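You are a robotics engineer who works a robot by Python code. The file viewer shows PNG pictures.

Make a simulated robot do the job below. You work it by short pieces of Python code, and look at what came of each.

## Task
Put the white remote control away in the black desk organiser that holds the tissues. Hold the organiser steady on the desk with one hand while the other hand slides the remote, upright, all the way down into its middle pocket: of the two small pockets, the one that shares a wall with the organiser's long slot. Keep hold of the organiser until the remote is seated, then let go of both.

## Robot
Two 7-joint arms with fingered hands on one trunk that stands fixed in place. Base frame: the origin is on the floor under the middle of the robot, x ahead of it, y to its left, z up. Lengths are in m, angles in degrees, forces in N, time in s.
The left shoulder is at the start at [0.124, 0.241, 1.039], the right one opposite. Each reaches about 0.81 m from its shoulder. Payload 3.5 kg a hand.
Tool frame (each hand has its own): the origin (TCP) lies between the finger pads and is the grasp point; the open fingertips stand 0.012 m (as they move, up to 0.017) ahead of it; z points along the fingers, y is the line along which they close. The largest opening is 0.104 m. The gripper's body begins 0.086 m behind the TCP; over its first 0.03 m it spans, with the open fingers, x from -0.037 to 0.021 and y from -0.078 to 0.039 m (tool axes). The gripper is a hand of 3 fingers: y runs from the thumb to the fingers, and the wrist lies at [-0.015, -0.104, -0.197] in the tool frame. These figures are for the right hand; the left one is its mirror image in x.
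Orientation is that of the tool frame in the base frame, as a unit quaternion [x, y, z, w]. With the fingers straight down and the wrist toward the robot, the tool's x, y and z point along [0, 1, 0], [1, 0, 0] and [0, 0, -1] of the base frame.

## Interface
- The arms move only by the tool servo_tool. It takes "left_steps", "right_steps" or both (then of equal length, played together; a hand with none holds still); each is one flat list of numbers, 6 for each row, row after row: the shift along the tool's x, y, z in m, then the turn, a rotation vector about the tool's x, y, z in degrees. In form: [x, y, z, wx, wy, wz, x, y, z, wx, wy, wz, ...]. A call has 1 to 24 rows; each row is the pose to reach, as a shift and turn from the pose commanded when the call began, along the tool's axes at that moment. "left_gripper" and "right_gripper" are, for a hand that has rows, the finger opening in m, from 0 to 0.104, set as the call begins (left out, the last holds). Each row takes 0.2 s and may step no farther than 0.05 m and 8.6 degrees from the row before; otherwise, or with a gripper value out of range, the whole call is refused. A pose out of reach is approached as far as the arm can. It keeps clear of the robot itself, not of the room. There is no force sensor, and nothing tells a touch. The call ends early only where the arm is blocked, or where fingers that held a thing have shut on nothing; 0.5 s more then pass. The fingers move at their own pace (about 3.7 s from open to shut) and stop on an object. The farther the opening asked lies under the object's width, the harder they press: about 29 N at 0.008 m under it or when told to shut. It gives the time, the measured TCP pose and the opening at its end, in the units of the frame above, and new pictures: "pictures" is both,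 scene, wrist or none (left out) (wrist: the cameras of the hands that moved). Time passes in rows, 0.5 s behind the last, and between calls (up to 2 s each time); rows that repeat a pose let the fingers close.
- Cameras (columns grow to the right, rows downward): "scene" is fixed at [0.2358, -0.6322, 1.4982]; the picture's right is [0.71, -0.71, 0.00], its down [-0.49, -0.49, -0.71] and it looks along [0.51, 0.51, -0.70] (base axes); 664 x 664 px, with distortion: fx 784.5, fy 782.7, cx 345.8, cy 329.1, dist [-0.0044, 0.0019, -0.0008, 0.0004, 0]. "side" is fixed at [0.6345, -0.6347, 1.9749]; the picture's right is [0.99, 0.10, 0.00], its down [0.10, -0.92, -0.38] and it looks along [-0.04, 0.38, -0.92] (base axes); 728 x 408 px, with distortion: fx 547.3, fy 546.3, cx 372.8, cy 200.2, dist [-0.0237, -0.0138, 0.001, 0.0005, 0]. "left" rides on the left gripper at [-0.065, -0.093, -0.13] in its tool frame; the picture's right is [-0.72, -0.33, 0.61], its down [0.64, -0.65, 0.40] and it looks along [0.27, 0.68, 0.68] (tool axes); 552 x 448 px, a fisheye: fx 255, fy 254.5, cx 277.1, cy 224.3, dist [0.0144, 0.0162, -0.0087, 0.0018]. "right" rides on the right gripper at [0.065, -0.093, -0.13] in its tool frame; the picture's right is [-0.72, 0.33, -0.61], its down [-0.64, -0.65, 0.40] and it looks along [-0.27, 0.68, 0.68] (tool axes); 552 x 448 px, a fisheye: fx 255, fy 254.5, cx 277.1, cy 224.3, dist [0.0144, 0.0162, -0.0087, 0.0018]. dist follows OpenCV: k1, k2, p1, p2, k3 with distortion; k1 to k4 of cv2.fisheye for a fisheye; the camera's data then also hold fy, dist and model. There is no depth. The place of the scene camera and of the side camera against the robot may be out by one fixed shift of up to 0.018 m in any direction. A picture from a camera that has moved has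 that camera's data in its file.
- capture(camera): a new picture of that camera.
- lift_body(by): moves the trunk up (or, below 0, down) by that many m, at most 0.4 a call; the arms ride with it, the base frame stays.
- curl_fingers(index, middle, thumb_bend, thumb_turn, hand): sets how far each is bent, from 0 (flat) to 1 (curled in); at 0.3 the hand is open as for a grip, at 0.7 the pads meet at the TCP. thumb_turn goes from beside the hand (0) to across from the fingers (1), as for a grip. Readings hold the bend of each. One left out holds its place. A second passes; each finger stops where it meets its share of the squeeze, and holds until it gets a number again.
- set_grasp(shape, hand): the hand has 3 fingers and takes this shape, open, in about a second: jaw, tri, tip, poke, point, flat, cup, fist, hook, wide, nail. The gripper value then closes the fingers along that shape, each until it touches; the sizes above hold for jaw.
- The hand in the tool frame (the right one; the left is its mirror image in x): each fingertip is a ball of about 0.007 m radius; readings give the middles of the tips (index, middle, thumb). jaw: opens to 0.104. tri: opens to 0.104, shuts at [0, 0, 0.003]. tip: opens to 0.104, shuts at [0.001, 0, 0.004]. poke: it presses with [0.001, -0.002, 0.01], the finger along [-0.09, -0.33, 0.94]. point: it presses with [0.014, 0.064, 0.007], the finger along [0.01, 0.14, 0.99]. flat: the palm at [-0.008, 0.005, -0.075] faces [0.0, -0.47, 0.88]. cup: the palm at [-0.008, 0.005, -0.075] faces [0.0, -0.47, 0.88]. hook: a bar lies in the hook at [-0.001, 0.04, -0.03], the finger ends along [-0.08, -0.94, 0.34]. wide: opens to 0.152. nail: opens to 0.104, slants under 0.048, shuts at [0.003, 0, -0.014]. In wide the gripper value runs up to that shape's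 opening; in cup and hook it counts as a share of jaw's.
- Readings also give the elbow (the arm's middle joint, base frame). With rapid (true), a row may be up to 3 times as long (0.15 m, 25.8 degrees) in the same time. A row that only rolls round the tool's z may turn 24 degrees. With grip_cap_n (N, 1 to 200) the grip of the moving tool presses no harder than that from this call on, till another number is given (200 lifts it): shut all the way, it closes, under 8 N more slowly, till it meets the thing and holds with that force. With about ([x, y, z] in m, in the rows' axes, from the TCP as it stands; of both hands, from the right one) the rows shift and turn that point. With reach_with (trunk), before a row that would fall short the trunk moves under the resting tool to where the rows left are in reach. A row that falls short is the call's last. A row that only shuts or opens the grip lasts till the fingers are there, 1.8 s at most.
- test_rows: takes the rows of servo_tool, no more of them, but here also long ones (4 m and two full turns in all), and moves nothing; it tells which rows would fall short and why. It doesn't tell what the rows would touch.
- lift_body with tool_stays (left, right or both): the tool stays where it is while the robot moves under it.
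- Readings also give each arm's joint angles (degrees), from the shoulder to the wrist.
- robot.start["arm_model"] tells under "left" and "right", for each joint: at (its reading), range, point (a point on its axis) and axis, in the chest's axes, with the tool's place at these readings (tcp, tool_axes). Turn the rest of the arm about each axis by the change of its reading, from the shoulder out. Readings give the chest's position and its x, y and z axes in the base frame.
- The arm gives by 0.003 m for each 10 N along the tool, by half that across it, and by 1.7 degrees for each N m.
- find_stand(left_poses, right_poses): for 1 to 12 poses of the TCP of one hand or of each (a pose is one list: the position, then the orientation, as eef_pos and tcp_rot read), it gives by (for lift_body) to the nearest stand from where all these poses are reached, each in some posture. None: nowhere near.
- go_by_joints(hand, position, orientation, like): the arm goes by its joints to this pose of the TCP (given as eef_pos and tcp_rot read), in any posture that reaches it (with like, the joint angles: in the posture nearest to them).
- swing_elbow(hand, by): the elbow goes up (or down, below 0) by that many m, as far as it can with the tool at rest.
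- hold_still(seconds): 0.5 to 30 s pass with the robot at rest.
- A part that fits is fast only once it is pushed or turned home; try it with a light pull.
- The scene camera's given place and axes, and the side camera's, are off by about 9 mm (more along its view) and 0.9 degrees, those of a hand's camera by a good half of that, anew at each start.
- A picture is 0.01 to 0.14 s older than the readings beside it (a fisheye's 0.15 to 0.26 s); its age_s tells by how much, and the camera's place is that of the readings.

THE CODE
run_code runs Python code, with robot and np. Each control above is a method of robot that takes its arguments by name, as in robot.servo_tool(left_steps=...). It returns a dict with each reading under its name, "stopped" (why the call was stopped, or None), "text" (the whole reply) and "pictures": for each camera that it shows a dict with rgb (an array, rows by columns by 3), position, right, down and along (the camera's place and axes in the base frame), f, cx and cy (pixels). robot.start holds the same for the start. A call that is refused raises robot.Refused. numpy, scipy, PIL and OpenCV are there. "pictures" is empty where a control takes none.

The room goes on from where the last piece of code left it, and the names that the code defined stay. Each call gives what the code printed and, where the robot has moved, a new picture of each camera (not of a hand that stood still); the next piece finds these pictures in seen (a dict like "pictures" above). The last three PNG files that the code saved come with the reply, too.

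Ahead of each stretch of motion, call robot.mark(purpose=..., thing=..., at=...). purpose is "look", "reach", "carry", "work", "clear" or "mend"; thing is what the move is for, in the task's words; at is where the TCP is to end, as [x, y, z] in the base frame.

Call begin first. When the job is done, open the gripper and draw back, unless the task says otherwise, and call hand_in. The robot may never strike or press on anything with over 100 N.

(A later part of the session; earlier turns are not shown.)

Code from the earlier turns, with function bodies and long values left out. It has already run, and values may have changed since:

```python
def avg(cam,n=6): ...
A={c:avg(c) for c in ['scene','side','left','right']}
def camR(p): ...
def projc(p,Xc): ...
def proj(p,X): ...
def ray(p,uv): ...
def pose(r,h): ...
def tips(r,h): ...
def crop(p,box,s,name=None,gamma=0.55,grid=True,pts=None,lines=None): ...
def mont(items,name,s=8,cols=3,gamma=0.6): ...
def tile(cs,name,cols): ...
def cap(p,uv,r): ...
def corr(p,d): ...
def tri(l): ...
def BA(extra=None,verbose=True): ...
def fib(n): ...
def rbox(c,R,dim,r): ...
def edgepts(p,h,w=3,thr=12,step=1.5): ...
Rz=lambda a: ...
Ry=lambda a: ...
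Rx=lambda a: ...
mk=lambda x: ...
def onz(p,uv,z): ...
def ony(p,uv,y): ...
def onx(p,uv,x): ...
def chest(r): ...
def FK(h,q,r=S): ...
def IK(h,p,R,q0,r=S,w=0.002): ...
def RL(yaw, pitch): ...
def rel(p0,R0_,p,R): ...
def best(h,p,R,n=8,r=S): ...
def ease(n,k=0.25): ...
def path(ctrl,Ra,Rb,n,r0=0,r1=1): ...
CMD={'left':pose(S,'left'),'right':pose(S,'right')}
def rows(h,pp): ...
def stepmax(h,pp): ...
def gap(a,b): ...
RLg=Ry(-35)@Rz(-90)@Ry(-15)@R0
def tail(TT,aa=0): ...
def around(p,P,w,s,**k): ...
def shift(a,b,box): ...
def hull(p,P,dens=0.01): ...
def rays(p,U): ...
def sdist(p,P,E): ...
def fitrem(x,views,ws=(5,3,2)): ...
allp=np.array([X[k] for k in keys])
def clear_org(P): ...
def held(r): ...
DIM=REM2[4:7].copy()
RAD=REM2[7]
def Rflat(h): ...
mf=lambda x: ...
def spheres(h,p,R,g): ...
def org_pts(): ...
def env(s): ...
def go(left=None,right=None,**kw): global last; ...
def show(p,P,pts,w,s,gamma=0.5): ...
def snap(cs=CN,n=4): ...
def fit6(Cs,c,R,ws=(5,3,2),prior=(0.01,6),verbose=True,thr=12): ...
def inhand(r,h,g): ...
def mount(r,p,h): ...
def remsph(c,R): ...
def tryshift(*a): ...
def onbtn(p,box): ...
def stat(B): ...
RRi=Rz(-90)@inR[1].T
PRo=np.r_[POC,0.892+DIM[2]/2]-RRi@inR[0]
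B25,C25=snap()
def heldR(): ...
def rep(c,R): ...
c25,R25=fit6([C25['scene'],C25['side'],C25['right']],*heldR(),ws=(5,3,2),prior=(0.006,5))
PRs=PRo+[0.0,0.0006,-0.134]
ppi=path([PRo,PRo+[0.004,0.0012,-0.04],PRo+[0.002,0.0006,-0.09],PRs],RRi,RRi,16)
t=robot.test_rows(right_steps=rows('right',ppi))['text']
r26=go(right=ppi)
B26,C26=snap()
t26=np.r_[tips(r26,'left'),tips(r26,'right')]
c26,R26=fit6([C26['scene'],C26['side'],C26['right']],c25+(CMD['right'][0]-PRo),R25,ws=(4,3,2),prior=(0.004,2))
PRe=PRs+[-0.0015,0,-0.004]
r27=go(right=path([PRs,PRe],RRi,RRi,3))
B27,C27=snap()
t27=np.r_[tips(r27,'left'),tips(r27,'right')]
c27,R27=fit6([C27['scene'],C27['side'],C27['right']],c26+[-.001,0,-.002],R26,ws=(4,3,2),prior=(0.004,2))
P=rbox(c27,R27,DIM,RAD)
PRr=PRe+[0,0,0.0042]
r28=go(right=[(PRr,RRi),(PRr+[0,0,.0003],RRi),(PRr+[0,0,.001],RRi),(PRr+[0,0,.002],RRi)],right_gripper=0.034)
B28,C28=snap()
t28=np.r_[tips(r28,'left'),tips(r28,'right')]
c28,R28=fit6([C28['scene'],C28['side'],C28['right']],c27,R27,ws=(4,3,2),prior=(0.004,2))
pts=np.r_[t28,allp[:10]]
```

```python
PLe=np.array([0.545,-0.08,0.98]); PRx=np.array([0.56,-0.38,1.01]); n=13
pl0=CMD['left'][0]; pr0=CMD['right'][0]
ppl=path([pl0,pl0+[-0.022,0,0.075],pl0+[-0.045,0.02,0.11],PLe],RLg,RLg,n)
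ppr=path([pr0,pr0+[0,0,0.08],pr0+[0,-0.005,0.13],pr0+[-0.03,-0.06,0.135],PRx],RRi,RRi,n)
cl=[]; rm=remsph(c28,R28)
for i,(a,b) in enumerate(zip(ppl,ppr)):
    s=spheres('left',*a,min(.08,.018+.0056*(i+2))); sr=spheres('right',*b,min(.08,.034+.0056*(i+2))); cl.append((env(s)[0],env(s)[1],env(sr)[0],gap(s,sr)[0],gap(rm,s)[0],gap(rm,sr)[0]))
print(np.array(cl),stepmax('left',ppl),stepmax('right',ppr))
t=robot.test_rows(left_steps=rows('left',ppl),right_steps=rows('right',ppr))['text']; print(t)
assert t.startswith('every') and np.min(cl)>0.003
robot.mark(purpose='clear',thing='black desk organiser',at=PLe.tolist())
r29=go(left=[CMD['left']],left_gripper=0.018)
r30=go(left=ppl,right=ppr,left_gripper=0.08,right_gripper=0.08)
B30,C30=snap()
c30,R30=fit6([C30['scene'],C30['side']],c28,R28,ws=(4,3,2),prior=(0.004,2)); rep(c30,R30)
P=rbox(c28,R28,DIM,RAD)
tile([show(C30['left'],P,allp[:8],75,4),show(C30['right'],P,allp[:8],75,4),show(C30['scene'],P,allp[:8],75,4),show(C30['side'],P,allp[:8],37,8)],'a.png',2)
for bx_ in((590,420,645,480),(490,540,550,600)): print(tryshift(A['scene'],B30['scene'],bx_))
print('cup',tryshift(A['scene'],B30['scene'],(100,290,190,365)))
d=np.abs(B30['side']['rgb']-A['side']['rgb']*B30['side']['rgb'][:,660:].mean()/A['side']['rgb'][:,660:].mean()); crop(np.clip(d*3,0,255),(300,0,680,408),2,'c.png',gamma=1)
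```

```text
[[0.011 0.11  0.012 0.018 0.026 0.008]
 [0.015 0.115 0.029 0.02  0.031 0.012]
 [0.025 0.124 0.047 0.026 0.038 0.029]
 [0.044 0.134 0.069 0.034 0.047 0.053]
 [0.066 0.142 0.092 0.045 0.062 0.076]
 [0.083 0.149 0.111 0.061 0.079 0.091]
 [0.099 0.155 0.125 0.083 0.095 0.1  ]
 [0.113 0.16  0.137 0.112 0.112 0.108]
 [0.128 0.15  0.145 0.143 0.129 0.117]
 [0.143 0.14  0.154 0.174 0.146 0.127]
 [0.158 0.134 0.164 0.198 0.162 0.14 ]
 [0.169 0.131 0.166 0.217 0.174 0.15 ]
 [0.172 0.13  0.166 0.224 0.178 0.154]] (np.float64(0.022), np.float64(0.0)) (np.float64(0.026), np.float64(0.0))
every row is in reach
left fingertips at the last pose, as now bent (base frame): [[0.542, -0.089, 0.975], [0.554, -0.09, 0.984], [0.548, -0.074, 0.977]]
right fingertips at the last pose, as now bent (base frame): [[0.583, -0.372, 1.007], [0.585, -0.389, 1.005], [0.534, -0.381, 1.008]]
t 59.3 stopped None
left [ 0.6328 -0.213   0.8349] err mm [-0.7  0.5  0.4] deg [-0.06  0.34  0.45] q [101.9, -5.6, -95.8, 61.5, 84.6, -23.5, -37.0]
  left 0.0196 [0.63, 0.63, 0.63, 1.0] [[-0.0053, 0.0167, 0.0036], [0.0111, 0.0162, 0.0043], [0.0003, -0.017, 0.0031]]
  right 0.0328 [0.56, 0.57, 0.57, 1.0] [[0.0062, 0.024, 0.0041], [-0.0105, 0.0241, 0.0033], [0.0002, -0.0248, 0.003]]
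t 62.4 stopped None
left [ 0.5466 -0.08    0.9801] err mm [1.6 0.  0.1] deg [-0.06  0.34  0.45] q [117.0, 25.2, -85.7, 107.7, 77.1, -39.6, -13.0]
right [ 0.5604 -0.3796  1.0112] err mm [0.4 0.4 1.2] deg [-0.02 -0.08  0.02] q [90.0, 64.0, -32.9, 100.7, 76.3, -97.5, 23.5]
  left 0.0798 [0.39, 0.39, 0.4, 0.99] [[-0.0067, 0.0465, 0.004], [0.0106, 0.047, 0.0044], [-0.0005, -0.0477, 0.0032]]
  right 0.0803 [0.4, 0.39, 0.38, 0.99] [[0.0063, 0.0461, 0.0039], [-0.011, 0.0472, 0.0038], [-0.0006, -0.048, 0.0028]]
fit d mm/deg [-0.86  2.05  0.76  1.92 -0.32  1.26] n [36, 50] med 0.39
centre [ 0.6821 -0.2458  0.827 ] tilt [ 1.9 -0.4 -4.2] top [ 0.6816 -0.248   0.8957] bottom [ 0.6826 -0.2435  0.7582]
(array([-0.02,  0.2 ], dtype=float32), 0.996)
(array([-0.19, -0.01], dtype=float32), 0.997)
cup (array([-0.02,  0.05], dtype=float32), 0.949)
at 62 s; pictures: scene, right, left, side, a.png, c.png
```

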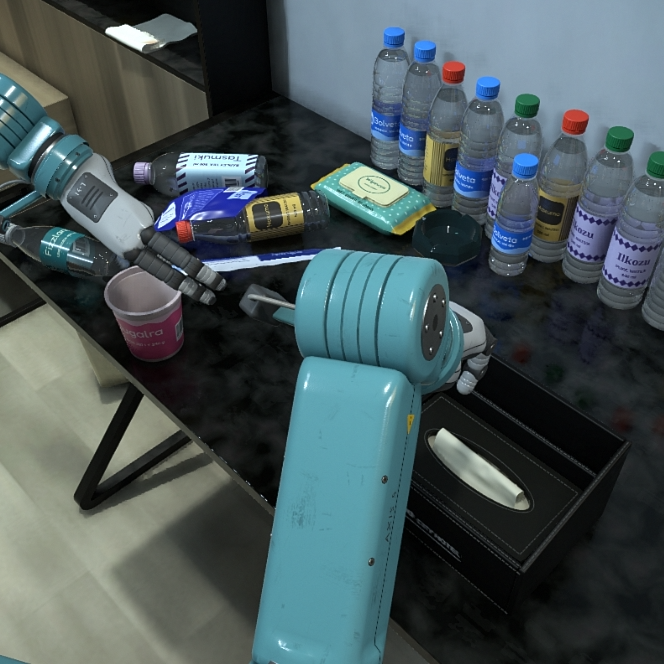

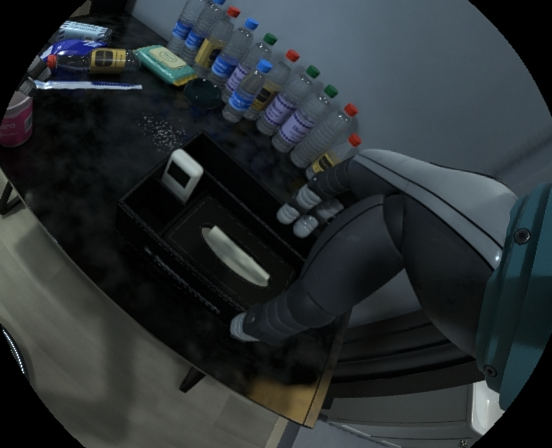

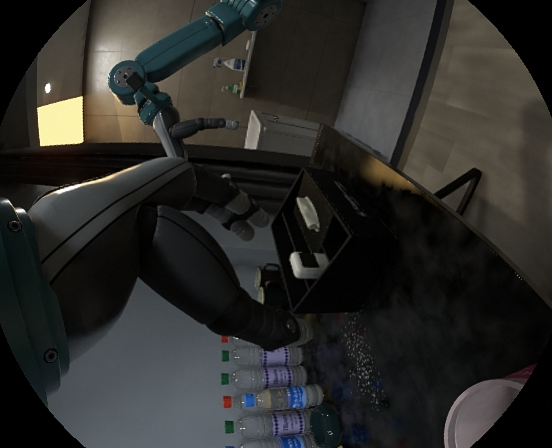

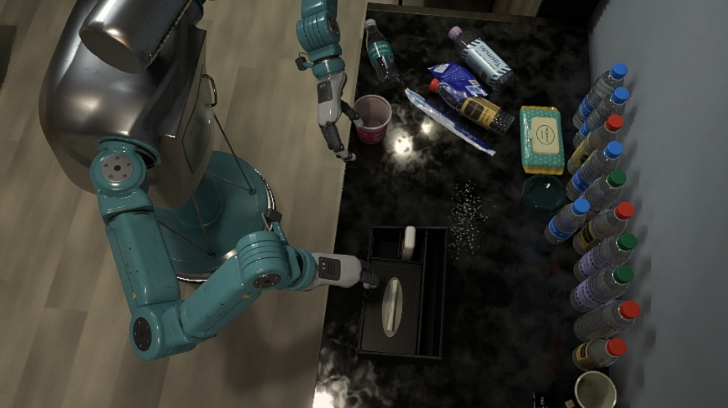

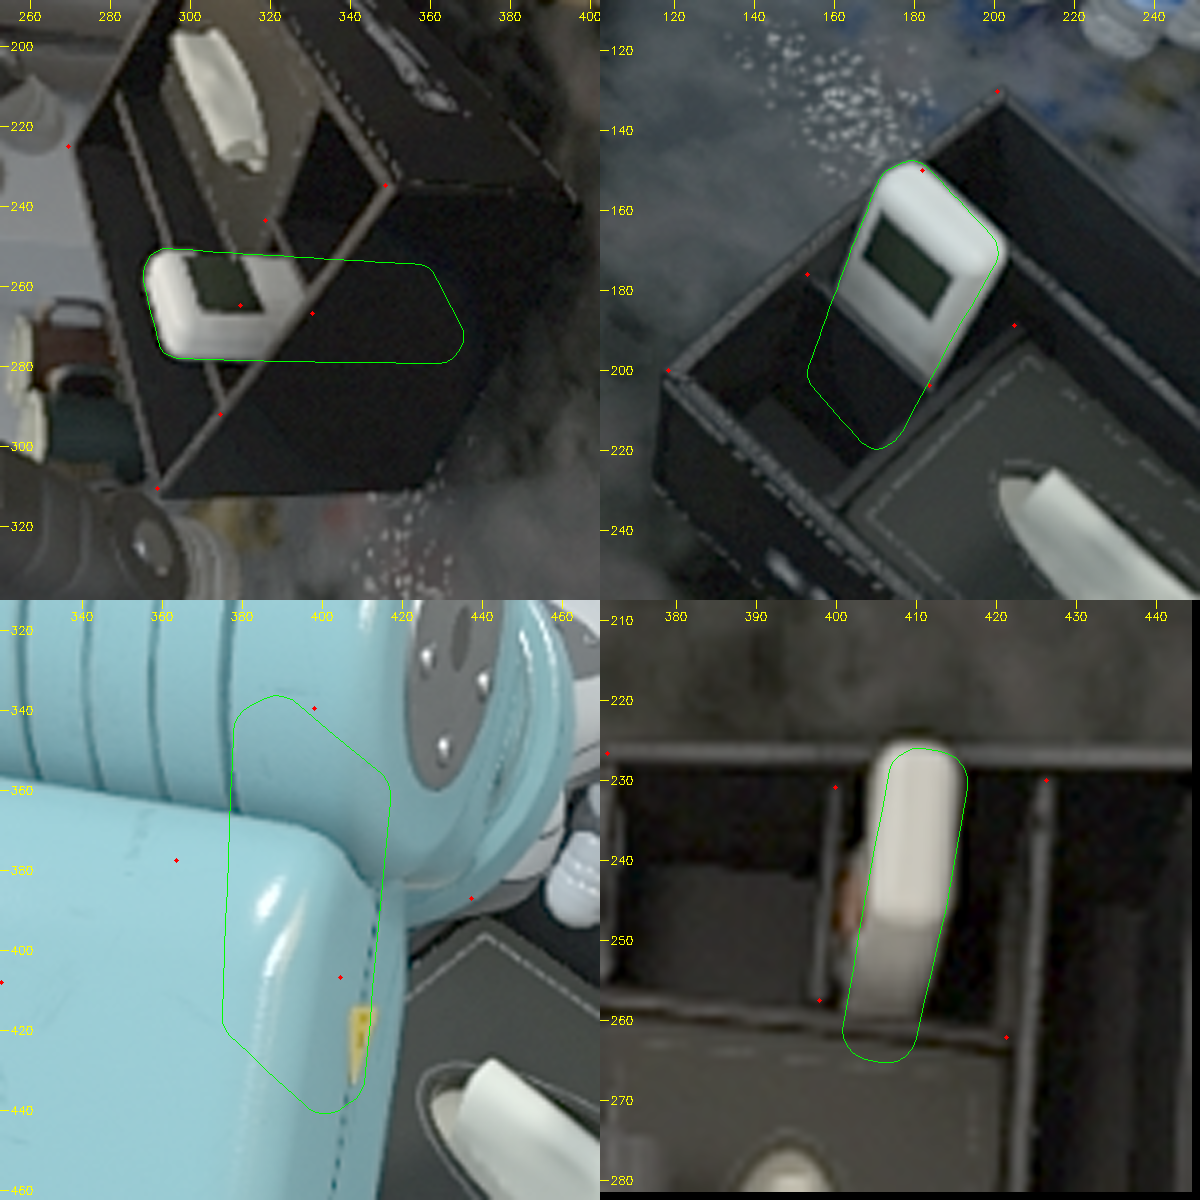

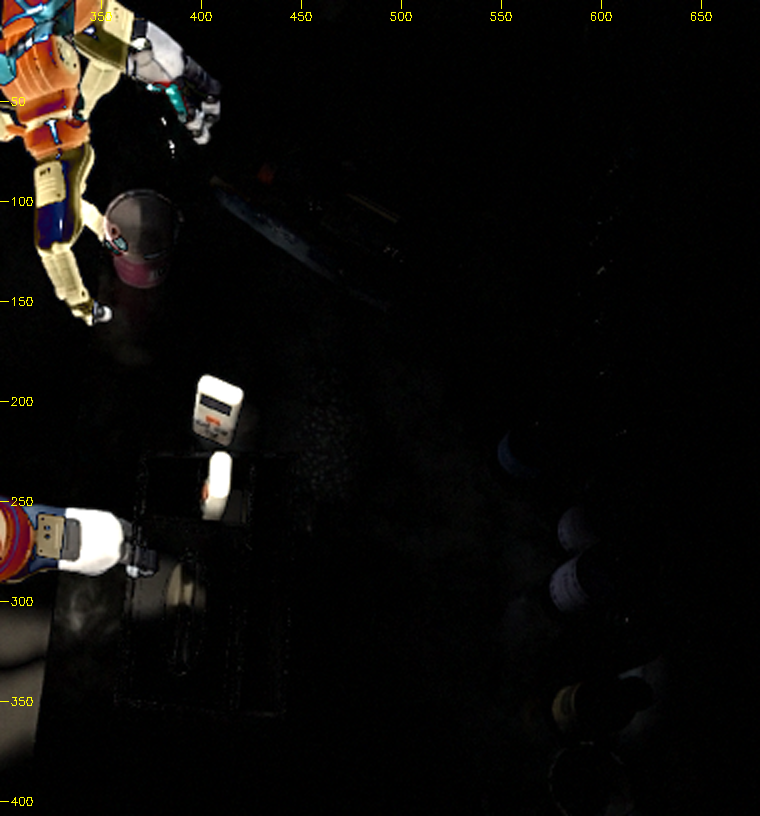

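Request:
hand_in()

```text
Handed in.
```

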